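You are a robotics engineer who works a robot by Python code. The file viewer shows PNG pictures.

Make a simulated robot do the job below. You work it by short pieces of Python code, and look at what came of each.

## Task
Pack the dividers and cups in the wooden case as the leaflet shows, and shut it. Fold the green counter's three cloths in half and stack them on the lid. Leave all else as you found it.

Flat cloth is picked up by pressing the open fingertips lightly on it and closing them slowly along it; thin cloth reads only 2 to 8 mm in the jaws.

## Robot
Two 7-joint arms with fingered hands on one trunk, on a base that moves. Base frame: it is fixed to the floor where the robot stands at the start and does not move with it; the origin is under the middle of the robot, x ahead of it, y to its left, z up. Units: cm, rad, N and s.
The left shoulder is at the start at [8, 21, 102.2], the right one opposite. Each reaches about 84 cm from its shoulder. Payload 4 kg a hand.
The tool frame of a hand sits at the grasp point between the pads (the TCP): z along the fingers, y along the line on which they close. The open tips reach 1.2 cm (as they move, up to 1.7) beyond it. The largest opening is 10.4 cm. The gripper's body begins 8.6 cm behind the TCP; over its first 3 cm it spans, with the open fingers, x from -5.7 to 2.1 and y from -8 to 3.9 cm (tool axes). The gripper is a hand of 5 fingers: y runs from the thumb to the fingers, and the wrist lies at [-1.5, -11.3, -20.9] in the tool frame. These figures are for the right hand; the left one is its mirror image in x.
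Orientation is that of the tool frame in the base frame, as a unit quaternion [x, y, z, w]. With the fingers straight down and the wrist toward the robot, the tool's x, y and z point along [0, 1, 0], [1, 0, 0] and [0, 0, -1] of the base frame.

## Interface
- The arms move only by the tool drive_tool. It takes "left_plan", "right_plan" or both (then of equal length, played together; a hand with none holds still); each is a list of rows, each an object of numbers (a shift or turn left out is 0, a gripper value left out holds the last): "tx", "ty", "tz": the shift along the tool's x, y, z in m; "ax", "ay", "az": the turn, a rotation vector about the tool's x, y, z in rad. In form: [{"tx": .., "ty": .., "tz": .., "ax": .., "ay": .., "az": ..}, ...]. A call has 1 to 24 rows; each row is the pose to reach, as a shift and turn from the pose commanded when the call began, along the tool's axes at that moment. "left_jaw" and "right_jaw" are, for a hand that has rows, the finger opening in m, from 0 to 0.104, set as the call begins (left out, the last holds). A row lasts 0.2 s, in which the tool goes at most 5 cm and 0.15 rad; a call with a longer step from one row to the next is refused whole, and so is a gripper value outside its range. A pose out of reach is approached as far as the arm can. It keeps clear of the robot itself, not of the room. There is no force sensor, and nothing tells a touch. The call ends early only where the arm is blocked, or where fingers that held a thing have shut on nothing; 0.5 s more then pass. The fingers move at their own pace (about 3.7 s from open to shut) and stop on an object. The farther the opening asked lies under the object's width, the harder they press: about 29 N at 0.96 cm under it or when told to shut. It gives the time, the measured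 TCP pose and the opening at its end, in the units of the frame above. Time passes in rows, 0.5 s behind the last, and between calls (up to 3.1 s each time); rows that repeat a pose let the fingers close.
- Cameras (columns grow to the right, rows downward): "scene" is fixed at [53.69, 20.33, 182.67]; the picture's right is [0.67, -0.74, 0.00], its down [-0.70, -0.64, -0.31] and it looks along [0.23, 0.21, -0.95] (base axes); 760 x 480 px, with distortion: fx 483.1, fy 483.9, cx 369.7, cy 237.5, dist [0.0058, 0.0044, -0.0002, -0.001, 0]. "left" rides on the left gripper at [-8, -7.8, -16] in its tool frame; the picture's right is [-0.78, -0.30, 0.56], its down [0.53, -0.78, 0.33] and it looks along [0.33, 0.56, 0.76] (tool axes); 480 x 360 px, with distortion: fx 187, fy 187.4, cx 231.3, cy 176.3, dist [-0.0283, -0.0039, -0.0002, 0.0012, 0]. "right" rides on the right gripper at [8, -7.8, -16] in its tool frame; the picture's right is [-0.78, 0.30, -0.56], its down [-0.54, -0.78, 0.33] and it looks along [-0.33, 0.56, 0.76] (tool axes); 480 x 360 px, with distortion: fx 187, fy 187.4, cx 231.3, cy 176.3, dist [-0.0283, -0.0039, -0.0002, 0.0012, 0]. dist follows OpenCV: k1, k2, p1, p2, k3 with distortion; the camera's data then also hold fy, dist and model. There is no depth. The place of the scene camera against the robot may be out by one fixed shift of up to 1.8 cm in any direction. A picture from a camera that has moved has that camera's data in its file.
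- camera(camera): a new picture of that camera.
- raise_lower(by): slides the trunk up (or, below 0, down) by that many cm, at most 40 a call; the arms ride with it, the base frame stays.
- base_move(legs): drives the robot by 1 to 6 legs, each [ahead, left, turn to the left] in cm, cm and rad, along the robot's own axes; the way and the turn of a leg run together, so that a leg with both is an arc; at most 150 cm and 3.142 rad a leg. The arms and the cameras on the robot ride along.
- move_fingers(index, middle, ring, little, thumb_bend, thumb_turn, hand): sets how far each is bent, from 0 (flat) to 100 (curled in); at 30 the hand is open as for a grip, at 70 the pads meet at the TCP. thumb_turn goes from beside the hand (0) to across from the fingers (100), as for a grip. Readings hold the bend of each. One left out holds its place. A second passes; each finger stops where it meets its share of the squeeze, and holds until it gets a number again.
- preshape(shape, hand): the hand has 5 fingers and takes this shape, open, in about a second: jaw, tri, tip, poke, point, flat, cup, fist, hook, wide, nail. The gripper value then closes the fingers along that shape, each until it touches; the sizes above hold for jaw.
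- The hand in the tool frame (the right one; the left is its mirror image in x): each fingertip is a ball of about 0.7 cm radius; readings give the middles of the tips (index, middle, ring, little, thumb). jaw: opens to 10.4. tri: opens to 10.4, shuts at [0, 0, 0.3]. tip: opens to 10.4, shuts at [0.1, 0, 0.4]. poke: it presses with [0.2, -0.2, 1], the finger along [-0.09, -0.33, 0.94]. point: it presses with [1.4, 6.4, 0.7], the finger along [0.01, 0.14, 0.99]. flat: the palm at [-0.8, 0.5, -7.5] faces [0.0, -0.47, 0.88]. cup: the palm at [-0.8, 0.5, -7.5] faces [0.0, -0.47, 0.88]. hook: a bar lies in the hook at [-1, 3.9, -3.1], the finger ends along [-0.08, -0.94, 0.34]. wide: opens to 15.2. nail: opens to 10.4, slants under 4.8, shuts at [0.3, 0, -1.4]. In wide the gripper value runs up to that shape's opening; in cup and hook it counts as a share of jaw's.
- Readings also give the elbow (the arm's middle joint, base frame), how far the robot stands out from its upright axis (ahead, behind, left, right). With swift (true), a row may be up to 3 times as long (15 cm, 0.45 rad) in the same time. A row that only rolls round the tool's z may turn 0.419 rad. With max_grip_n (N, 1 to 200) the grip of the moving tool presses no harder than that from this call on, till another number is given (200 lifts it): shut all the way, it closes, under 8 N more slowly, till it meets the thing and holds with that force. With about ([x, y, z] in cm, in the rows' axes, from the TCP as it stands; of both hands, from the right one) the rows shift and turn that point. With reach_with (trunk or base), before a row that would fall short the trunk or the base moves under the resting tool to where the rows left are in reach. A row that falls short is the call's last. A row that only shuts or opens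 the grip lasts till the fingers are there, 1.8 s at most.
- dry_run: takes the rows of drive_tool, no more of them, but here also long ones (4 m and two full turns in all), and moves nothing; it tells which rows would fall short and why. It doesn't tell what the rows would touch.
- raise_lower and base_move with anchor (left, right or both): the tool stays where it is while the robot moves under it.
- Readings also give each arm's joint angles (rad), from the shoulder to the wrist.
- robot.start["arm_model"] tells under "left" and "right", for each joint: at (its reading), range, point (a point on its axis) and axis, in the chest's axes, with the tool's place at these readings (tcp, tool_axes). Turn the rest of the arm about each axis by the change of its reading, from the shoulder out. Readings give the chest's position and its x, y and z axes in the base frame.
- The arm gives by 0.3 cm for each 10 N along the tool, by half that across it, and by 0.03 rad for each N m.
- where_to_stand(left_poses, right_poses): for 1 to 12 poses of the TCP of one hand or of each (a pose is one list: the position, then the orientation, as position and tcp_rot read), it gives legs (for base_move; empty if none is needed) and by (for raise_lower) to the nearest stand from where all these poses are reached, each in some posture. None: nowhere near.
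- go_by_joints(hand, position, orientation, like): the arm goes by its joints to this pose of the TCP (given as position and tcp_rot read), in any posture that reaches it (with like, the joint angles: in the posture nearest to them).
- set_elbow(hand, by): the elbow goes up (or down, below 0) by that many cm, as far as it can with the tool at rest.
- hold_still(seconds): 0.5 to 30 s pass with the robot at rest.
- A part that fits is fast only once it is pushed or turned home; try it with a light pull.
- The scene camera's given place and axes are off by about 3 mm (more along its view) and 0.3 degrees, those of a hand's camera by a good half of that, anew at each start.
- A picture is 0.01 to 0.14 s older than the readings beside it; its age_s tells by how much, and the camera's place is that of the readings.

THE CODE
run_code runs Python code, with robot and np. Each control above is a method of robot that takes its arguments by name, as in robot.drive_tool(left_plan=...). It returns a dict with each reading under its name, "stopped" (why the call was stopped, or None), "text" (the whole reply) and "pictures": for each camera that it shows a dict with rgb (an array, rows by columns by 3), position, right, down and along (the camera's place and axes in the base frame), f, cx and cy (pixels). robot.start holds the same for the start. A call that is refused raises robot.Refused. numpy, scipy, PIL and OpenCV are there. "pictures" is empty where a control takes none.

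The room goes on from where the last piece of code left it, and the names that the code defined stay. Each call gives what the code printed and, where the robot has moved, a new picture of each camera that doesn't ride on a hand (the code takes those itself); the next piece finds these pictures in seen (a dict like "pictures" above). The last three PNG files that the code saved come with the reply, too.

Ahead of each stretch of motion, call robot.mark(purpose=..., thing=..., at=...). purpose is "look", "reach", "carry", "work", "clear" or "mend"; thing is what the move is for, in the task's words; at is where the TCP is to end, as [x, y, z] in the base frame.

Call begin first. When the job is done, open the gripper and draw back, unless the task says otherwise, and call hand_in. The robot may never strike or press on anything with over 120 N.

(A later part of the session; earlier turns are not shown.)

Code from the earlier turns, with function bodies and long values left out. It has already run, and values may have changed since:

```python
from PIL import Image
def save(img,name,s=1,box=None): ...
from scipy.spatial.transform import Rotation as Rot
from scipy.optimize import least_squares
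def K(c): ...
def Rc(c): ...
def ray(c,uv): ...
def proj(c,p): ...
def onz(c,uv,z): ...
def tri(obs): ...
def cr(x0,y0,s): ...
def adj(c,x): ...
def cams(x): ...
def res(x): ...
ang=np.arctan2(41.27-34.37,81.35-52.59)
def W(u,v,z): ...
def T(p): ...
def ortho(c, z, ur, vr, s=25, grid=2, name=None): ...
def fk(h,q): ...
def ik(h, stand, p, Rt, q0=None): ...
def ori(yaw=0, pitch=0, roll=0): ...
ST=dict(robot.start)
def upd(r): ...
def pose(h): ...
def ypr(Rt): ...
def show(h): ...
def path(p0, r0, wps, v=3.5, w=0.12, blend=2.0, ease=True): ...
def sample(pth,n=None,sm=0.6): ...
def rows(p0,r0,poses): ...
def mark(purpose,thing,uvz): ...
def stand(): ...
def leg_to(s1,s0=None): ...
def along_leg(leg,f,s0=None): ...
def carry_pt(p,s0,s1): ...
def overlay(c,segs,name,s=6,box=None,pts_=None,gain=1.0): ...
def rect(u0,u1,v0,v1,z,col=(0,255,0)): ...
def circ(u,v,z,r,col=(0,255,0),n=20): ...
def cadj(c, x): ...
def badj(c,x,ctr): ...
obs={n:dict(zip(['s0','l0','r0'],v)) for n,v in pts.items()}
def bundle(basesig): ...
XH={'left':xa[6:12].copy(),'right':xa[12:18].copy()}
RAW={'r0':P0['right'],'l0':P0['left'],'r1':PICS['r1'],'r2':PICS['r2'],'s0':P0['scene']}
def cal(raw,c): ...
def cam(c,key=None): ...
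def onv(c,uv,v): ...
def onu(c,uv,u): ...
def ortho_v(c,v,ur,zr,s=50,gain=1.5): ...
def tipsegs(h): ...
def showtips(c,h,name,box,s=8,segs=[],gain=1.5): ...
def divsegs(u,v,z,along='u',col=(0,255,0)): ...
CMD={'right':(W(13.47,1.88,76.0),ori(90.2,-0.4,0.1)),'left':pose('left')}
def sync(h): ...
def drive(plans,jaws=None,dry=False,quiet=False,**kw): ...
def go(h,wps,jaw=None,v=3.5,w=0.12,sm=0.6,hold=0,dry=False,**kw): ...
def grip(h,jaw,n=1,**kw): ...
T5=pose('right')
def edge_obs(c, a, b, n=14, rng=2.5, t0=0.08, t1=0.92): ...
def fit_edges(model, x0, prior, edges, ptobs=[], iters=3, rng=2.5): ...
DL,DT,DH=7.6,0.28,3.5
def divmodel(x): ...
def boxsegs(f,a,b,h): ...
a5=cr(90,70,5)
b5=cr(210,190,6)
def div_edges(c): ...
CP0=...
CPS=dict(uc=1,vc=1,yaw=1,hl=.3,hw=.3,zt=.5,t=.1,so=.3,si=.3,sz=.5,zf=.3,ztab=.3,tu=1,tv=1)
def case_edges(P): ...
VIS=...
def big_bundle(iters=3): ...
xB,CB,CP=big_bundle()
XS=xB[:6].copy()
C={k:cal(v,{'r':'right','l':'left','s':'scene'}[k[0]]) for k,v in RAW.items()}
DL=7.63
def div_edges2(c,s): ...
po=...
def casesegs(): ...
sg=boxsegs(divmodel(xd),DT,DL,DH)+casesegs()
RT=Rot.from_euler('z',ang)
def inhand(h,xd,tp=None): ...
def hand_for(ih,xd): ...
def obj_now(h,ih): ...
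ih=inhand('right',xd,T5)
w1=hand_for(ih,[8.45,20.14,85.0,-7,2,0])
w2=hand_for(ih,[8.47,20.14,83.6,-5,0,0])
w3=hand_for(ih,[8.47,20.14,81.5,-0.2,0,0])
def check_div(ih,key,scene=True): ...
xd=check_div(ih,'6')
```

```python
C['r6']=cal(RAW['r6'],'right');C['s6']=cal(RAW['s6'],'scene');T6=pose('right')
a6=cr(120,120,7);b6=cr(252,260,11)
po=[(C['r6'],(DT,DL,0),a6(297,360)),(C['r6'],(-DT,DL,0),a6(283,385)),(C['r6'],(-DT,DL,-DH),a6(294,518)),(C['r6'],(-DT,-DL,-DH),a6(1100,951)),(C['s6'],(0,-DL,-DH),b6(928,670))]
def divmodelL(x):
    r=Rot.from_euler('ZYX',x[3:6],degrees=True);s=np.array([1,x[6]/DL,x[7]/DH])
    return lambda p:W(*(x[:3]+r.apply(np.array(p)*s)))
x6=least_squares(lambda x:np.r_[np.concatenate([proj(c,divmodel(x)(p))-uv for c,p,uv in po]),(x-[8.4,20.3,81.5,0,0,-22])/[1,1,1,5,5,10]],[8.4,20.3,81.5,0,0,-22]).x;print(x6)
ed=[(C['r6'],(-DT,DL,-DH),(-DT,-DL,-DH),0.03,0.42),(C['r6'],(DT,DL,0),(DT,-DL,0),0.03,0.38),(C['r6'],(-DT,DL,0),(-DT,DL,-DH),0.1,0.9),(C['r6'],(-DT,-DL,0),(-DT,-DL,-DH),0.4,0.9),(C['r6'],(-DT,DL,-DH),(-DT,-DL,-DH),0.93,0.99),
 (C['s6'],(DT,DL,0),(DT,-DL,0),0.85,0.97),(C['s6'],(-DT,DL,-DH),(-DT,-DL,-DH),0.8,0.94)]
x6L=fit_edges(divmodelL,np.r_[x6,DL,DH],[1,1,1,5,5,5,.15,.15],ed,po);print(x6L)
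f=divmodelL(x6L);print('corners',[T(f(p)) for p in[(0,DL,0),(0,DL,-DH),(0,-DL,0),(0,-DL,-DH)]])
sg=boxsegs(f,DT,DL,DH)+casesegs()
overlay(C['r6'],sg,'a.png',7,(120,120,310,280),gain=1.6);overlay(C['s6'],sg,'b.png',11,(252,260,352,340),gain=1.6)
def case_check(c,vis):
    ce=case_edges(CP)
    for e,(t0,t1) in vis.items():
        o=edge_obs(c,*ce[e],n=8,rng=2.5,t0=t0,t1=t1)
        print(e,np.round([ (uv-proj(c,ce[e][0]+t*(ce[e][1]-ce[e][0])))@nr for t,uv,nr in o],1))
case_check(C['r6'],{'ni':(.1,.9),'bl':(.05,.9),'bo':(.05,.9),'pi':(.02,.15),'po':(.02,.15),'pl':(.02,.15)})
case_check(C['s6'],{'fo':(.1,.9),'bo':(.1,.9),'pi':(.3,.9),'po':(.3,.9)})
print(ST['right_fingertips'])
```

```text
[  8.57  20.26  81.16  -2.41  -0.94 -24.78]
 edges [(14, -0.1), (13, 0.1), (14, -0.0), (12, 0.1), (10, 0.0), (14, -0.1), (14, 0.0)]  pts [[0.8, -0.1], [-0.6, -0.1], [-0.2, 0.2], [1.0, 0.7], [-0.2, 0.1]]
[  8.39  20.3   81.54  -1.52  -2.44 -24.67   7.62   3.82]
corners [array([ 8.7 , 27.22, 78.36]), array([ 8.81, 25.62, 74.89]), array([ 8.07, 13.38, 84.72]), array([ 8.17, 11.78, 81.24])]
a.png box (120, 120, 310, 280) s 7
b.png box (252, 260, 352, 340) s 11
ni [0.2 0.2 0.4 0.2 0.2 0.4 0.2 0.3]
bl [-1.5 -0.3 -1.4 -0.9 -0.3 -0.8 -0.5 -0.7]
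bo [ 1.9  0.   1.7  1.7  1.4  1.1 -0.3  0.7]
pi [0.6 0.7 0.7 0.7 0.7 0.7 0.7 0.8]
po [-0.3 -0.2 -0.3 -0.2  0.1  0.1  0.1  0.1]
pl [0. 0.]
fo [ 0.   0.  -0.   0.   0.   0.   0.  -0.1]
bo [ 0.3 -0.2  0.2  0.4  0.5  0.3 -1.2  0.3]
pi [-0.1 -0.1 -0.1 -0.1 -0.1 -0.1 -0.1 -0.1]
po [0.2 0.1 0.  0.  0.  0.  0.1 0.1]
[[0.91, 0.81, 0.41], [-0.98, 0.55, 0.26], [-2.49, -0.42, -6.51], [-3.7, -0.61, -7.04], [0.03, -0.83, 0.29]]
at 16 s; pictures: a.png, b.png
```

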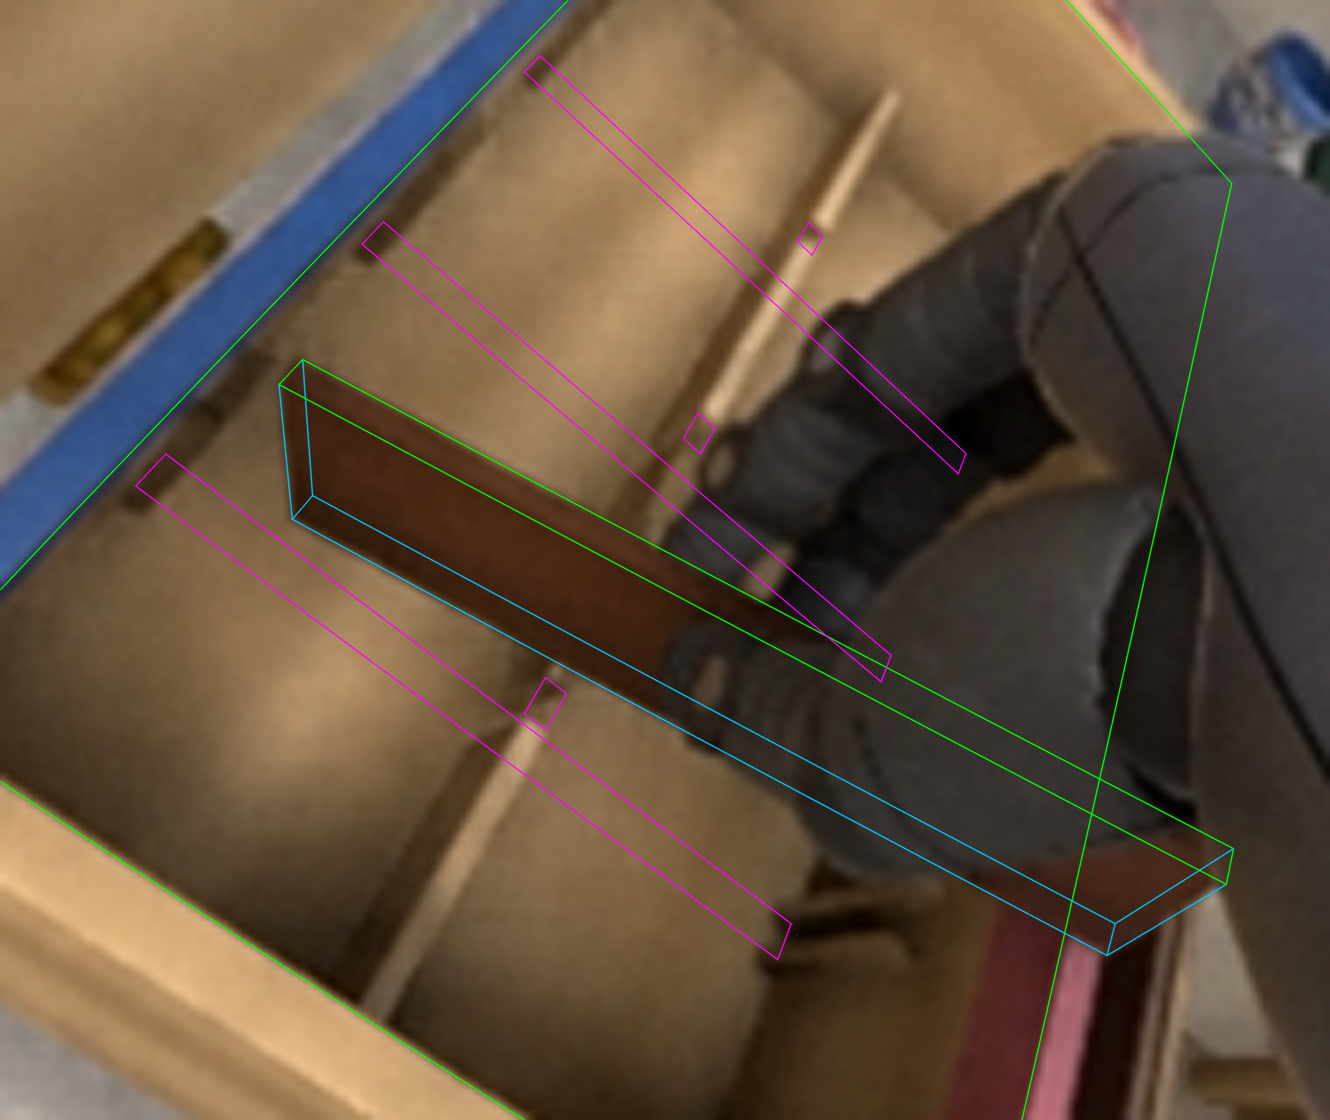

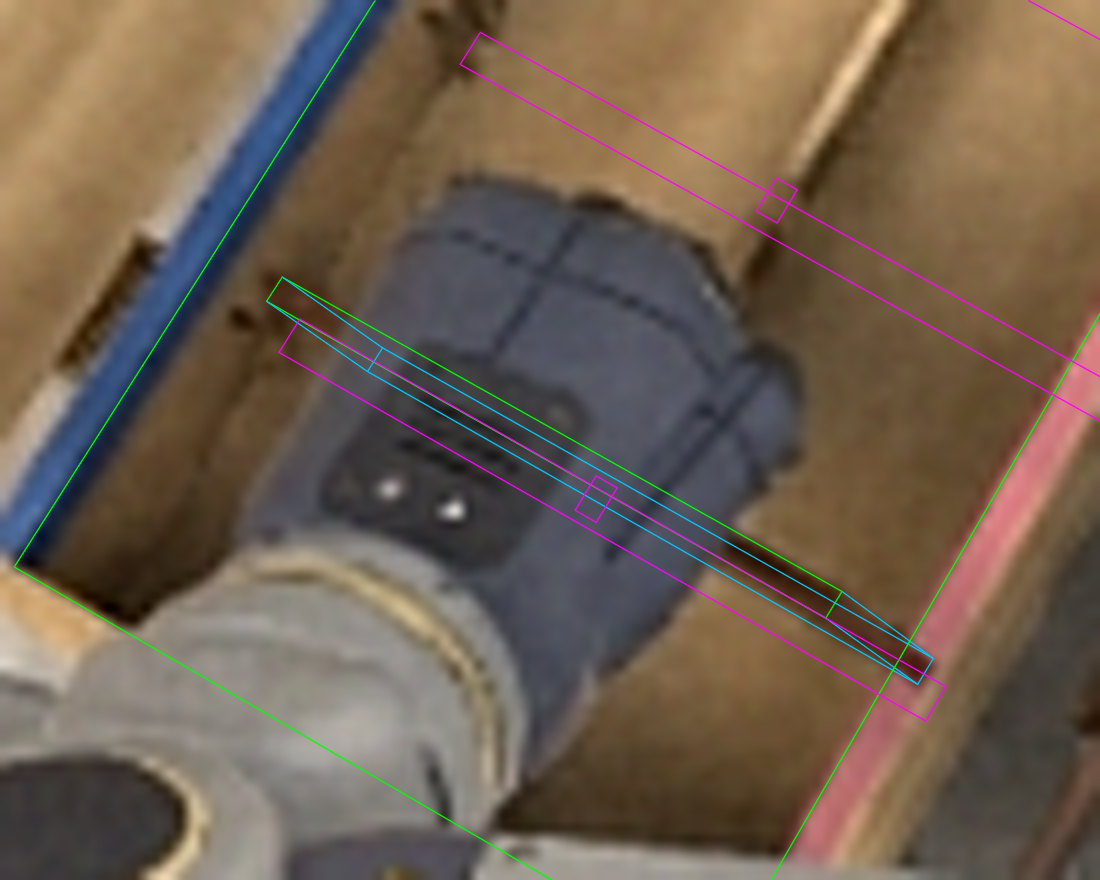

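```python
DL,DH=7.63,3.78
xd=x6L[:6].copy();ih=inhand('right',xd,T6)
w0=hand_for(ih,[8.6,20.1,84.0,-1,-2,-21]);w1=hand_for(ih,[14,20.0,86.6,10,0,-5]);w2=hand_for(ih,[22.66,20.12,86.0,20,0,0]);w3=hand_for(ih,[22.66,20.12,83.3,20,0,0]);w4=hand_for(ih,[22.66,20.12,83.0,12,0,0])
for w_ in(w0,w1,w2,w3,w4):print(np.array(w_[0]),ypr(w_[1]))
wp=[w0+(1.5,),w1,w2,w3+(1.0,),w4+(1.0,)]
r=go('right',wp,dry=True)
if 'every row' in r['text']:
    mark('mend','first divider',w4[0])
    go('right',wp,v=3,w=0.1,hold=1)
    def div_edges(c): return [(c,(-DT,DL,-DH),(-DT,-DL,-DH),0.03,0.42),(c,(DT,DL,0),(DT,-DL,0),0.03,0.38),(c,(-DT,DL,0),(-DT,DL,-DH),0.1,0.9),(c,(-DT,-DL,0),(-DT,-DL,-DH),0.45,0.9),(c,(-DT,DL,-DH),(-DT,-DL,-DH),0.93,0.99)]
    def div_edges2(c,s): return div_edges(c)+([(s,(DT,DL,0),(DT,-DL,0),0.03,0.2),(s,(-DT,DL,-DH),(-DT,-DL,-DH),0.03,0.2)] if s else [])
    xd=check_div(ih,'7');T7=pose('right')
```

```text
[ 8.8  19.85 83.48] [7.91 4.62 2.04]
[14.2  19.94 86.03] [17.83  4.98 18.22]
[22.85 20.15 85.43] [27.37  5.64 23.2 ]
[22.85 20.15 82.73] [27.37  5.64 23.2 ]
[22.85 20.12 82.43] [19.37  5.64 23.2 ]
DRY 13 rows: every row is in reach
right uvz [22.81 20.04 82.44] ypr [19.24  5.91 23.06] gap 0.08 elbow [  1.86 -21.13  97.5 ] q [0.997, 1.417, -1.536, 1.819, 1.093, -0.86, 1.009] t 19.9
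   err [-0.04 -0.08  0.01] [-0.29 -0.15  0.01]
pred [22.62 20.04 83.01 11.86 -0.28 -0.11]
 edges [(6, 0.2), (2, -0.0), (2, 0.0), (5, 0.0), (2, 0.1), (7, -0.3)]  pts []
fit  [22.65 19.85 83.5  13.67  5.16 -0.18] bottom [20.52 27.17 79.71] [24.13 12.34 79.76]
a.png box (120, 120, 310, 280) s 7
b.png box (np.int64(286), np.int64(200), np.int64(386), np.int64(280)) s 11
at 20 s; pictures: scene, a.png, b.png
```

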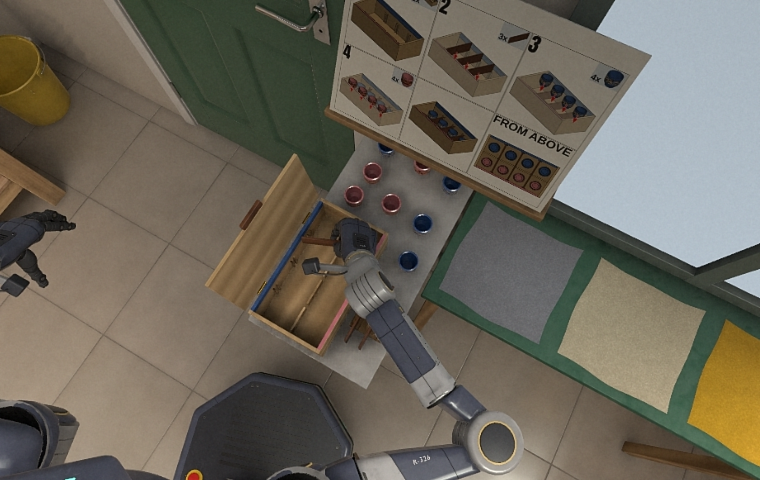

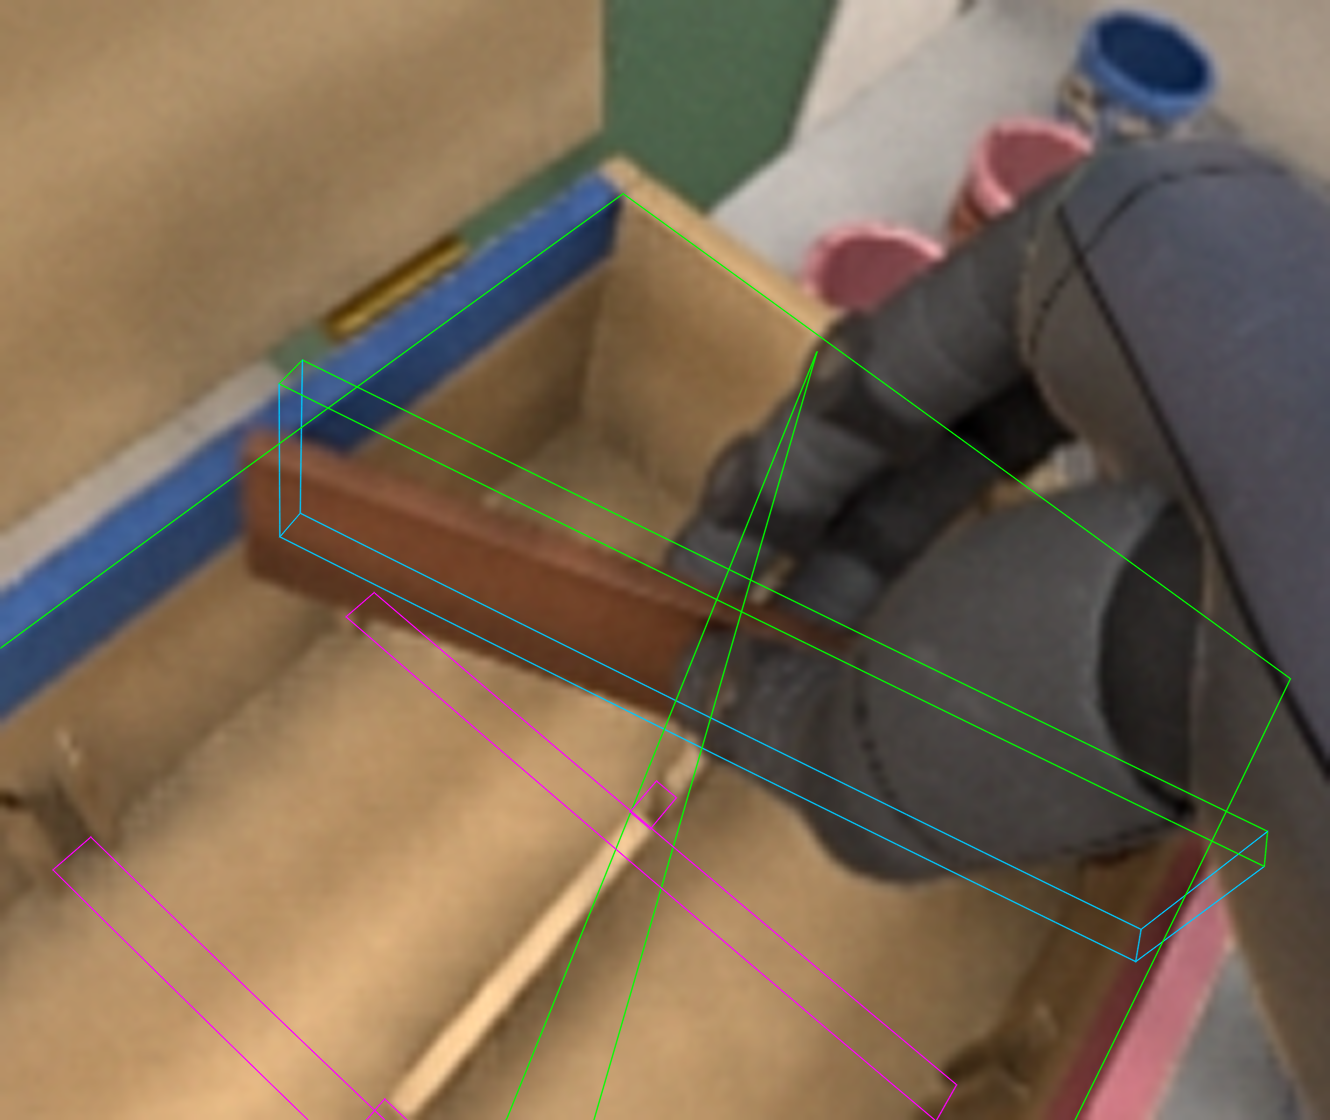

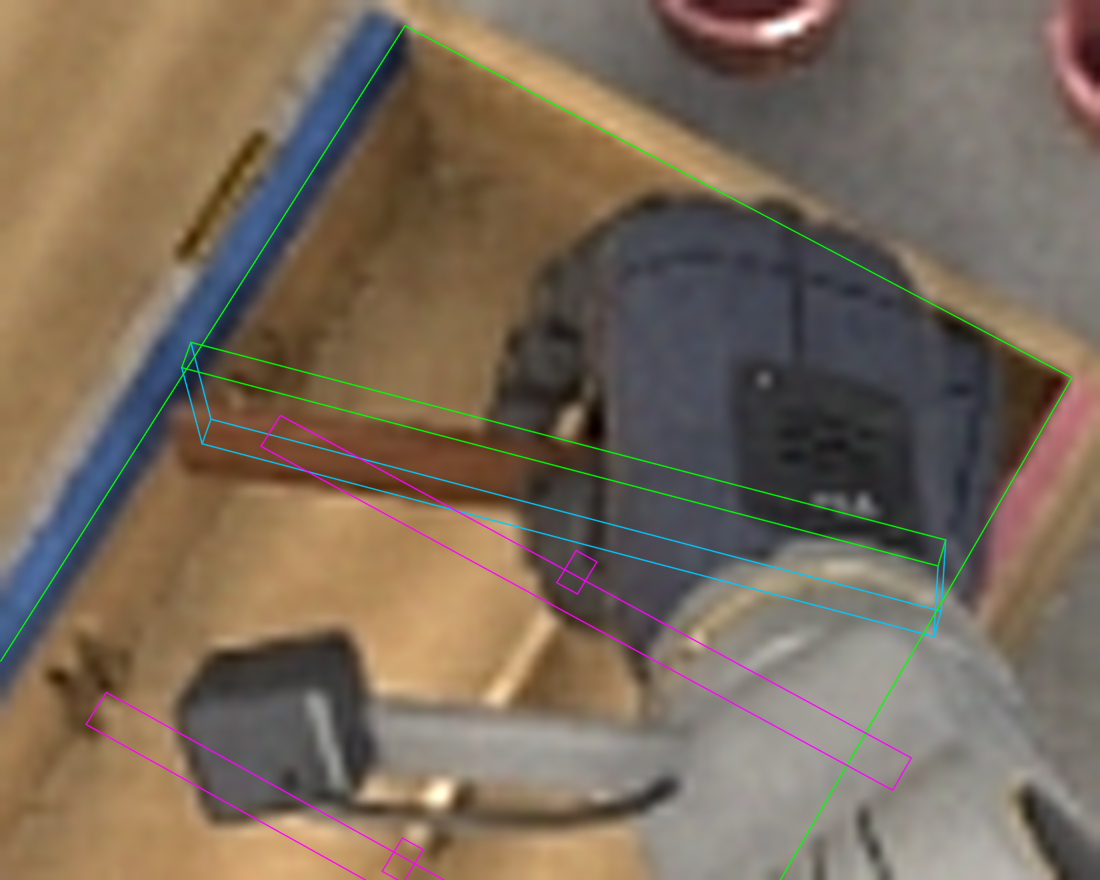

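```python
C['r7']=cal(RAW['r7'],'right');C['s7']=cal(RAW['s7'],'scene');b7=cr(286,200,11)
print(ST['right_fingertips'],ST['right_bend'])
po=[(C['r7'],(DT,DL,0),a6(256,430)),(C['r7'],(-DT,DL,0),a6(243,455)),(C['r7'],(-DT,DL,-DH),a6(247,576)),(C['s7'],(-DT,DL,-DH),b7(187,468)),(C['s7'],(DT,DL,0),b7(176,400))]
x0=obj_now('right',ih);x0[3]=23
x7=least_squares(lambda x:np.r_[np.concatenate([proj(c,divmodel(x)(p))-uv for c,p,uv in po]),(x-x0)/[.2,.2,.2,8,5,8]],x0).x;print(x7)
ed=[(C['r7'],(-DT,DL,-DH),(-DT,-DL,-DH),0.03,0.42),(C['r7'],(DT,DL,0),(DT,-DL,0),0.1,0.38),(C['r7'],(-DT,DL,0),(-DT,DL,-DH),0.1,0.9),(C['s7'],(DT,DL,0),(DT,-DL,0),0.08,0.38),(C['s7'],(-DT,DL,-DH),(-DT,-DL,-DH),0.05,0.4)]
x7=fit_edges(divmodel,x7,[.3,.3,.3,5,5,5],ed,po);print(x7)
f=divmodel(x7);print('corners',[T(f(p)) for p in[(0,DL,0),(0,DL,-DH),(0,-DL,0),(0,-DL,-DH)]])
sg=boxsegs(f,DT,DL,DH)+casesegs()
showtips(C['r7'],'right','a.png',(120,120,310,280),7,sg,gain=1.6);overlay(C['s7'],sg,'b.png',11,(286,200,386,280),gain=1.6)
i7=inhand('right',x7);print(i7[0],i7[1].as_euler('ZYX',degrees=True),ih[0],ih[1].as_euler('ZYX',degrees=True))
```

```text
[[0.68, 0.51, 0.39], [-1.1, 0.73, 0.35], [-2.49, -0.42, -6.51], [-3.7, -0.61, -7.04], [-0.23, -0.8, 0.13]] [70.0, 70.0, 100.0, 100.0, 70.0, 100.0]
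[22.68 19.89 82.89 22.53 -2.16  2.39]
 edges [(14, -0.0), (14, -0.1), (14, -0.0), (13, 0.2), (14, 0.1)]  pts [[0.1, -0.3], [-0.6, 0.5], [0.1, 0.1], [-0.1, 0.8], [-0.2, -0.2]]
[22.92 20.1  82.46 23.62 -1.86  3.19]
corners [array([19.86, 27.07, 82.88]), array([19.89, 27.32, 79.11]), array([25.99, 13.12, 82.03]), array([26.02, 13.37, 78.26])]
a.png box (120, 120, 310, 280) s 7
b.png box (286, 200, 386, 280) s 11
[0.02 0.12 0.  ] [ 87.54  -5.43 160.55] [ 0.29 -0.12 -0.52] [ 99.    -2.24 156.26]
at 20 s; pictures: a.png, b.png
```

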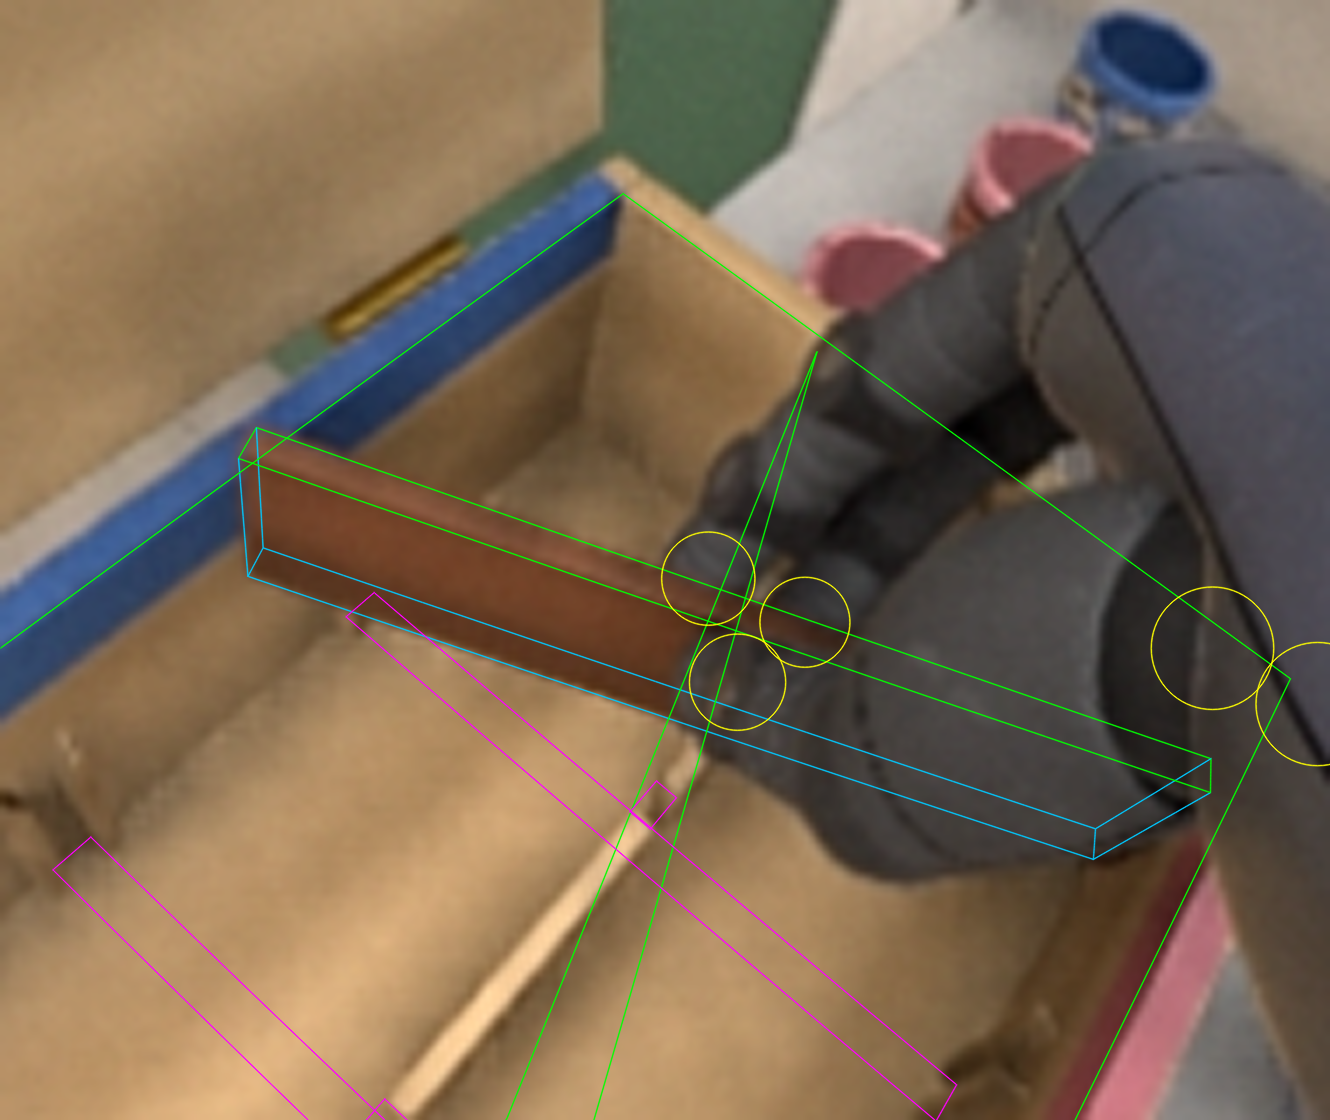

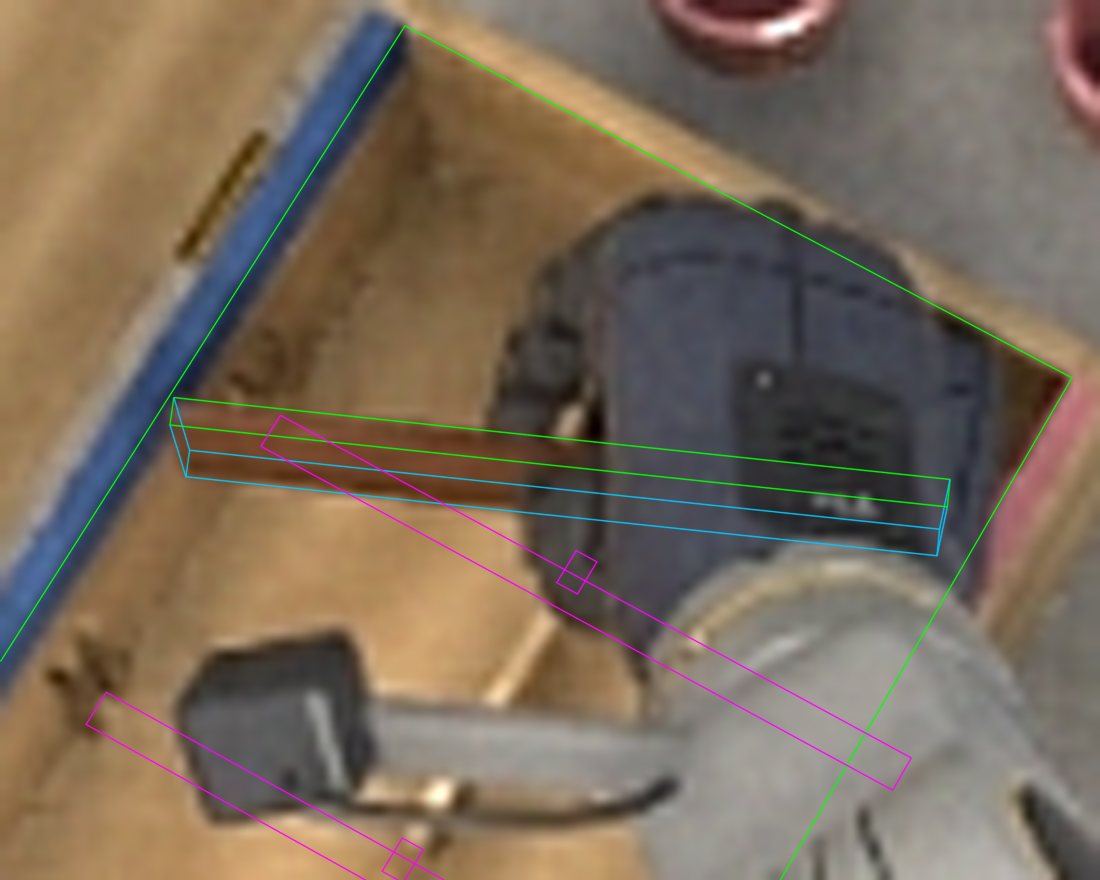

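```python
ih=i7
w1=hand_for(ih,[22.7,20.11,82.3,10,0,0]);w2=hand_for(ih,[22.66,20.12,81.7,-0.2,0,0]);print(np.array(w2[0]),ypr(w2[1]))
mark('carry','first divider',(22.66,20.1,76.8))
go('right',[w1,w2],v=1.5,w=0.11,hold=1)
print(ST['right_fingertips'])
def check_div(ih,key,sv=(0.06,0.35),x0=None,re=True):
    c=cam('right','r'+key);s=cam('scene','s'+key);x0=obj_now('right',ih) if x0 is None else x0;print('pred',x0)
    ed=[(c,(-DT,DL,-DH),(-DT,-DL,-DH),0.03,0.42),(c,(DT,DL,0),(DT,-DL,0),0.06,0.38),(c,(-DT,DL,0),(-DT,DL,-DH),0.1,0.9)]
    if re: ed+=[(c,(-DT,-DL,0),(-DT,-DL,-DH),0.45,0.9),(c,(-DT,DL,-DH),(-DT,-DL,-DH),0.93,0.99)]
    if sv: ed+=[(s,(DT,DL,0),(DT,-DL,0),*sv),(s,(-DT,DL,-DH),(-DT,-DL,-DH),*sv)]
    x=fit_edges(divmodel,x0,[.25,.25,.25,3,3,3],ed,rng=3);print('fit ',x,'bottom',T(divmodel(x)((0,DL,-DH))),T(divmodel(x)((0,-DL,-DH))))
    sg=boxsegs(divmodel(x),DT,DL,DH)+casesegs()
    overlay(c,sg,'a.png',7,(120,120,310,280),gain=1.6)
    q=[int(k) for k in proj(s,W(*x[:3]))];overlay(s,sg,'b.png',11,(q[0]-50,q[1]-40,q[0]+50,q[1]+40),gain=1.6)
    C['r'+key]=c;C['s'+key]=s
    return x
xd=check_div(ih,'8',re=False)
```

```text
[22.54 20.11 81.69] [-4.34  4.29 19.72]
right uvz [22.52 20.1  81.78] ypr [-4.33  4.66 19.82] gap 0.08 elbow [  5.05 -17.26  97.9 ] q [0.829, 1.429, -1.552, 1.911, 0.73, -1.265, 1.648] t 21.4
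   err [-0.02 -0.01  0.09] [-0.34  0.1  -0.13]
[[0.68, 0.51, 0.39], [-1.1, 0.73, 0.35], [-2.49, -0.42, -6.51], [-3.7, -0.61, -7.04], [-0.23, -0.8, 0.13]]
pred [22.64 20.11 81.79 -0.19 -0.37  0.07]
 edges [(13, -0.0), (12, 0.0), (13, -0.1), (13, -0.1), (14, 0.0)]  pts []
fit  [22.51 20.08 82.02  1.32 -0.18 -0.38] bottom [22.34 27.69 78.19] [22.69 12.43 78.29]
a.png box (120, 120, 310, 280) s 7
b.png box (285, 202, 385, 282) s 11
at 21 s; pictures: scene, a.png, b.png
```

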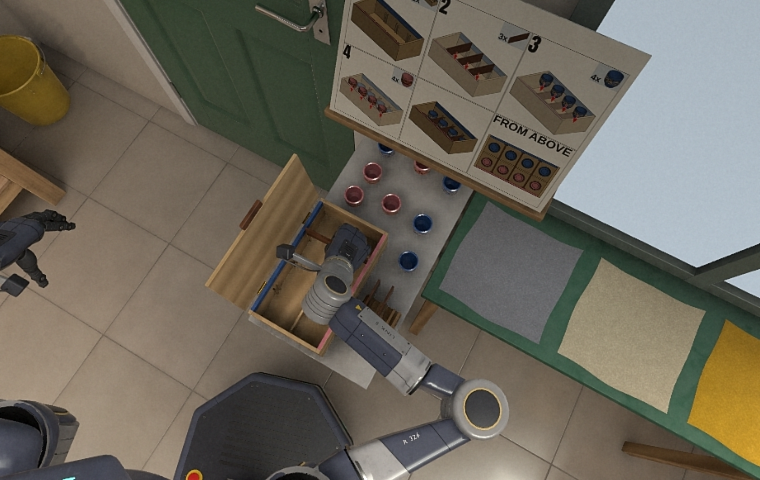

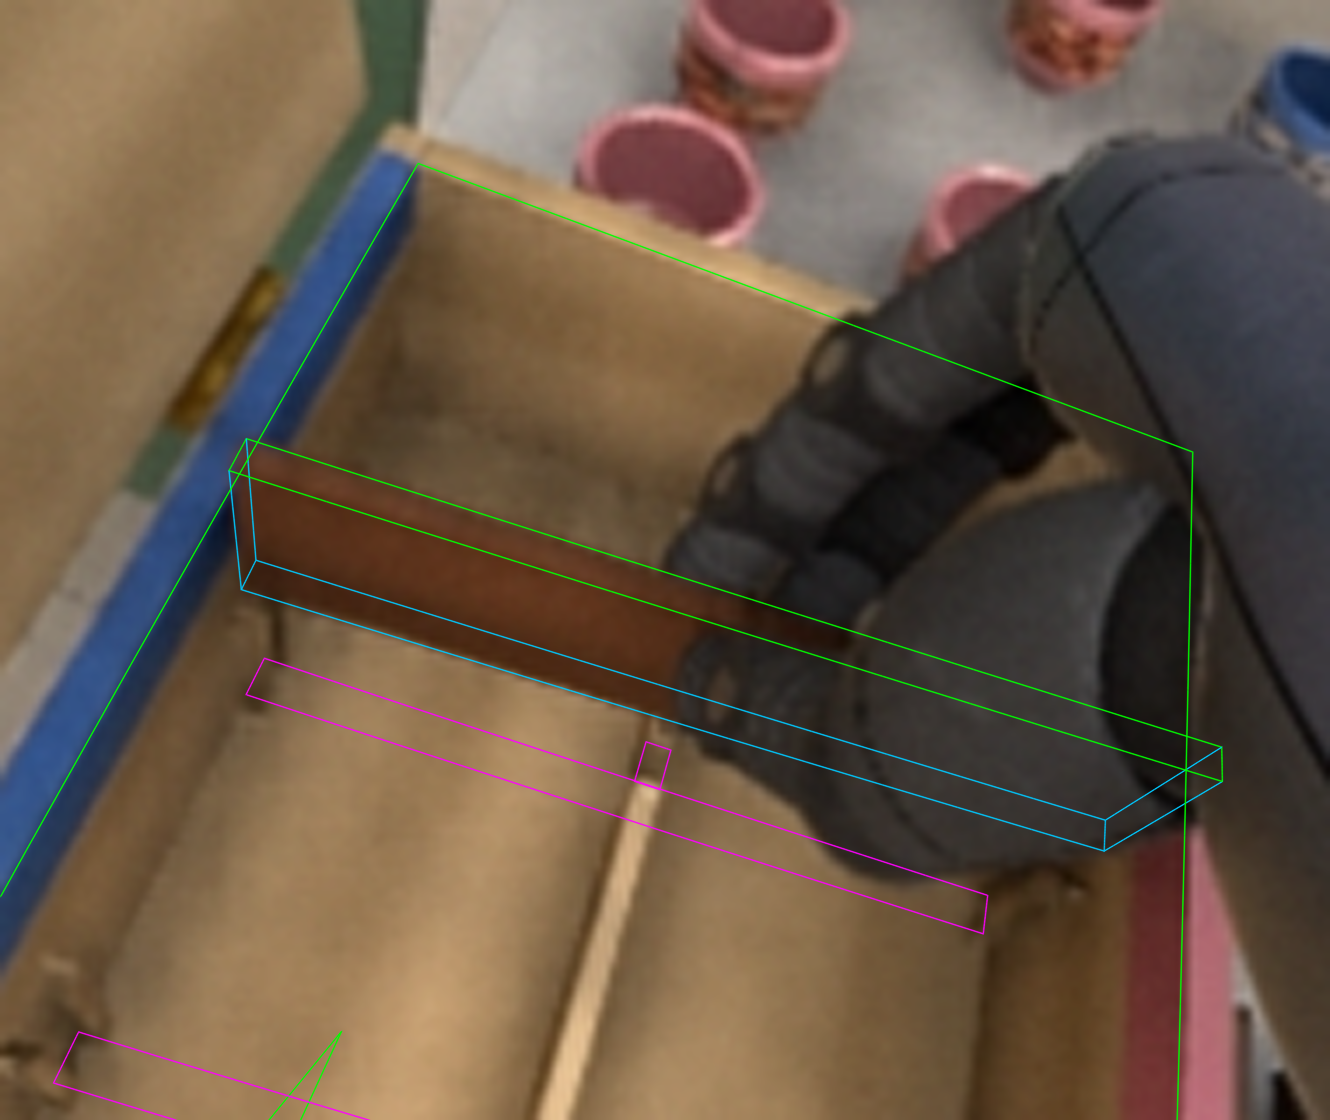

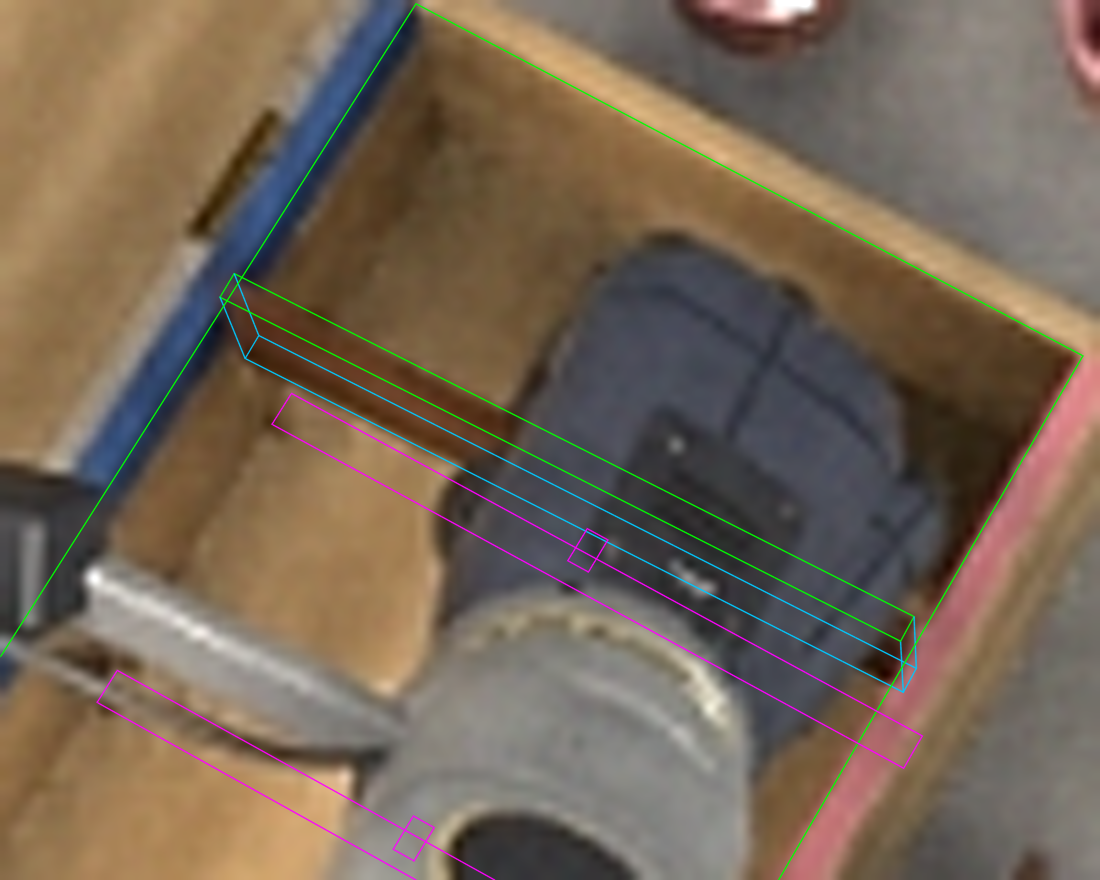

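```python
ih=inhand('right',xd)
w1=hand_for(ih,[22.68,20.11,81.8,-0.2,0,0]);w2=hand_for(ih,[22.68,20.11,79.6,-0.2,0,0])
go('right',[w1+(0.3,),w2],v=0.7,w=0.02,hold=1)
print(ST['right_fingertips'])
xd=check_div(ih,'9',re=False)
```

```text
right uvz [22.58 20.04 79.39] ypr [-5.99  4.71 20.05] gap 0.01 elbow [  4.88 -17.12  96.7 ] q [0.826, 1.381, -1.618, 1.902, 0.641, -1.246, 1.709] t 22.9
   err [-0.12 -0.09  0.03] [-0.29 -0.14  0.01]
[[0.68, 0.51, 0.39], [-0.69, 0.49, 0.28], [-2.49, -0.42, -6.51], [-3.7, -0.61, -7.04], [0.1, -0.8, 0.35]]
pred [22.56 20.02 79.63 -0.32 -0.25 -0.16]
 edges [(3, -0.3), (4, 0.3), (8, 0.0), (8, -0.4), (8, 0.3)]  pts []
fit  [22.54 19.55 79.8   2.91 -7.72  6.55] bottom [22.52 27.57 76.95] [23.52 12.44 75.22]
a.png box (120, 120, 310, 280) s 7
b.png box (288, 206, 388, 286) s 11
at 23 s; pictures: scene, a.png, b.png
```

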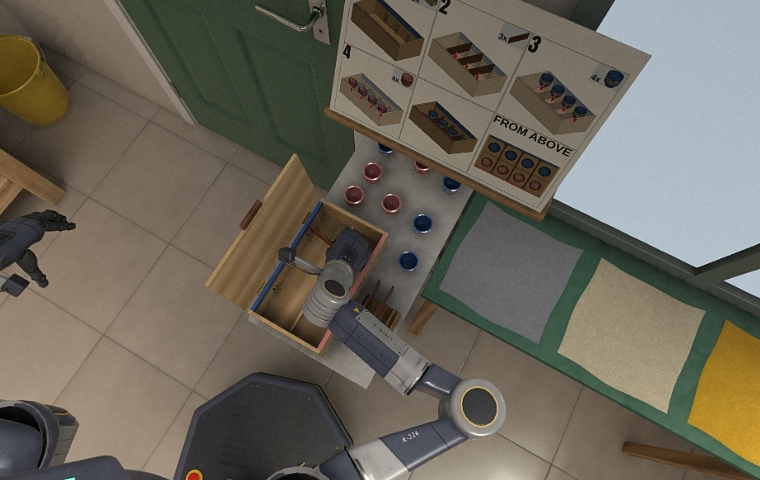

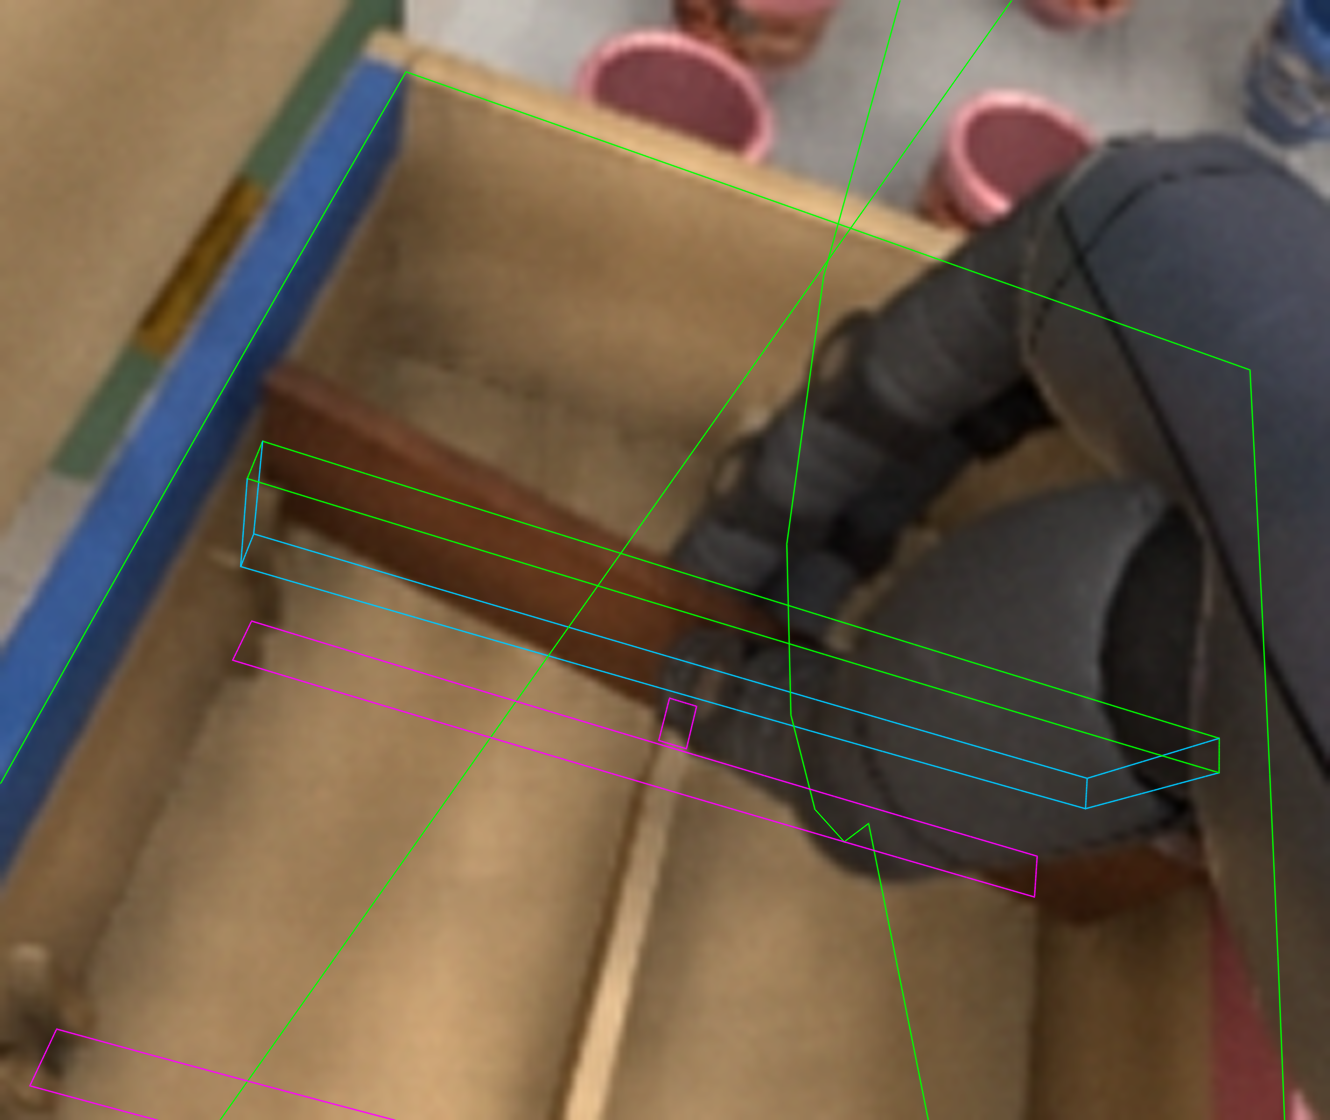

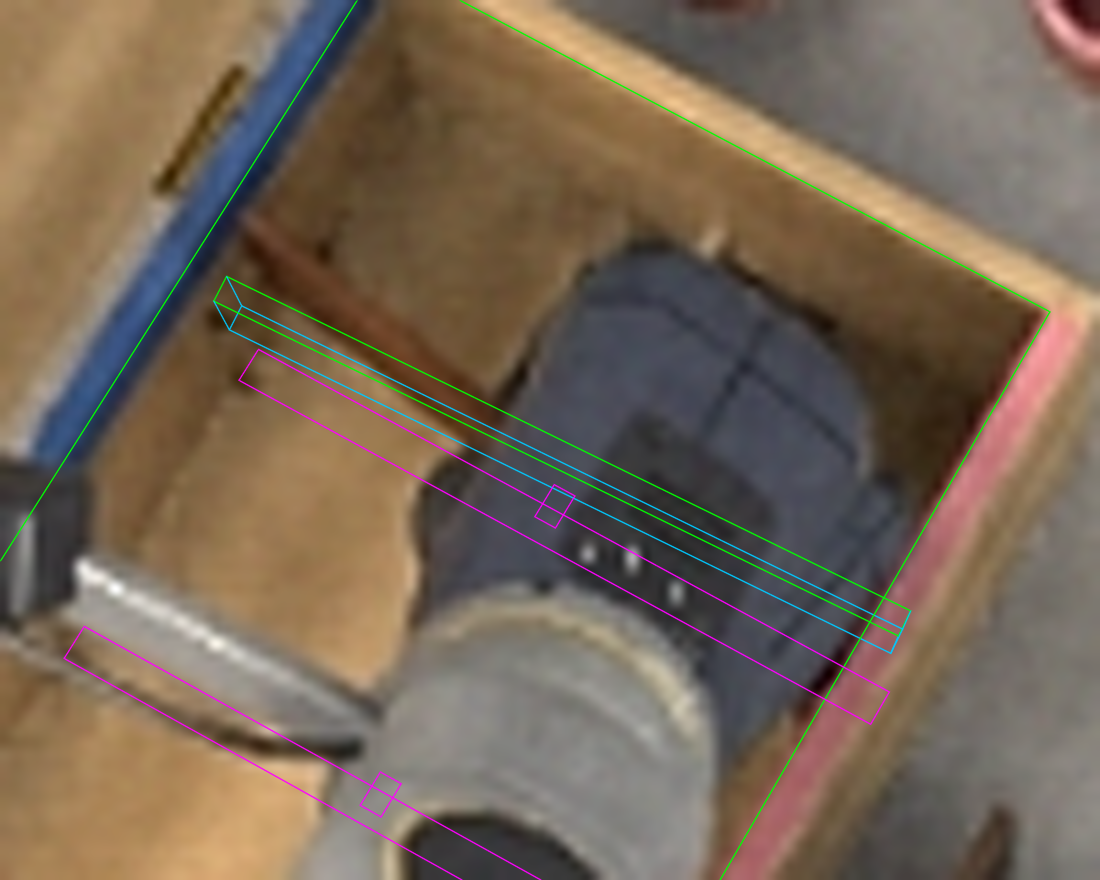

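```python
mark('mend','first divider',(22.6,20.1,81.8))
p,r=CMD['right']
go('right',[(T(p)+[0,0.05,2.4],r)],v=1.0,hold=2,max_grip_n=9)
print(ST['right_fingertips'],ST['right_bend'])
x0=obj_now('right',ih);x0[3]-=8.5
xd=check_div(ih,'10',re=True,x0=x0)
i=inhand('right',xd);print(i[0],i[1].as_euler('ZYX',degrees=True))
```

```text
right uvz [22.6  20.13 81.81] ypr [-5.99  4.71 20.05] gap 0.06 elbow [  5.22 -17.    97.7 ] q [0.817, 1.421, -1.552, 1.911, 0.709, -1.29, 1.681] t 24.2
   err [-0.09 -0.05  0.05] [-0.29 -0.14  0.01]
[[0.8, 0.6, 0.34], [-0.9, 0.67, 0.3], [-2.49, -0.42, -6.51], [-3.7, -0.61, -7.04], [-0.02, -0.91, 0.36]] [70.0, 70.0, 100.0, 100.0, 70.0, 100.0]
pred [22.59 20.12 82.05 -8.82 -0.25 -0.16]
 edges [(14, 0.0), (11, 0.0), (1, -2.7), (12, -0.1), (14, 0.0)]  pts []
fit  [22.31 20.14 82.17 -5.97 -5.55  1.49] bottom [23.46 27.79 78.6 ] [21.91 12.61 78.21]
a.png box (120, 120, 310, 280) s 7
b.png box (285, 203, 385, 283) s 11
[ 0.11 -0.26 -0.36] [ 89.69   0.78 161.44]
at 24 s; pictures: scene, a.png, b.png
```

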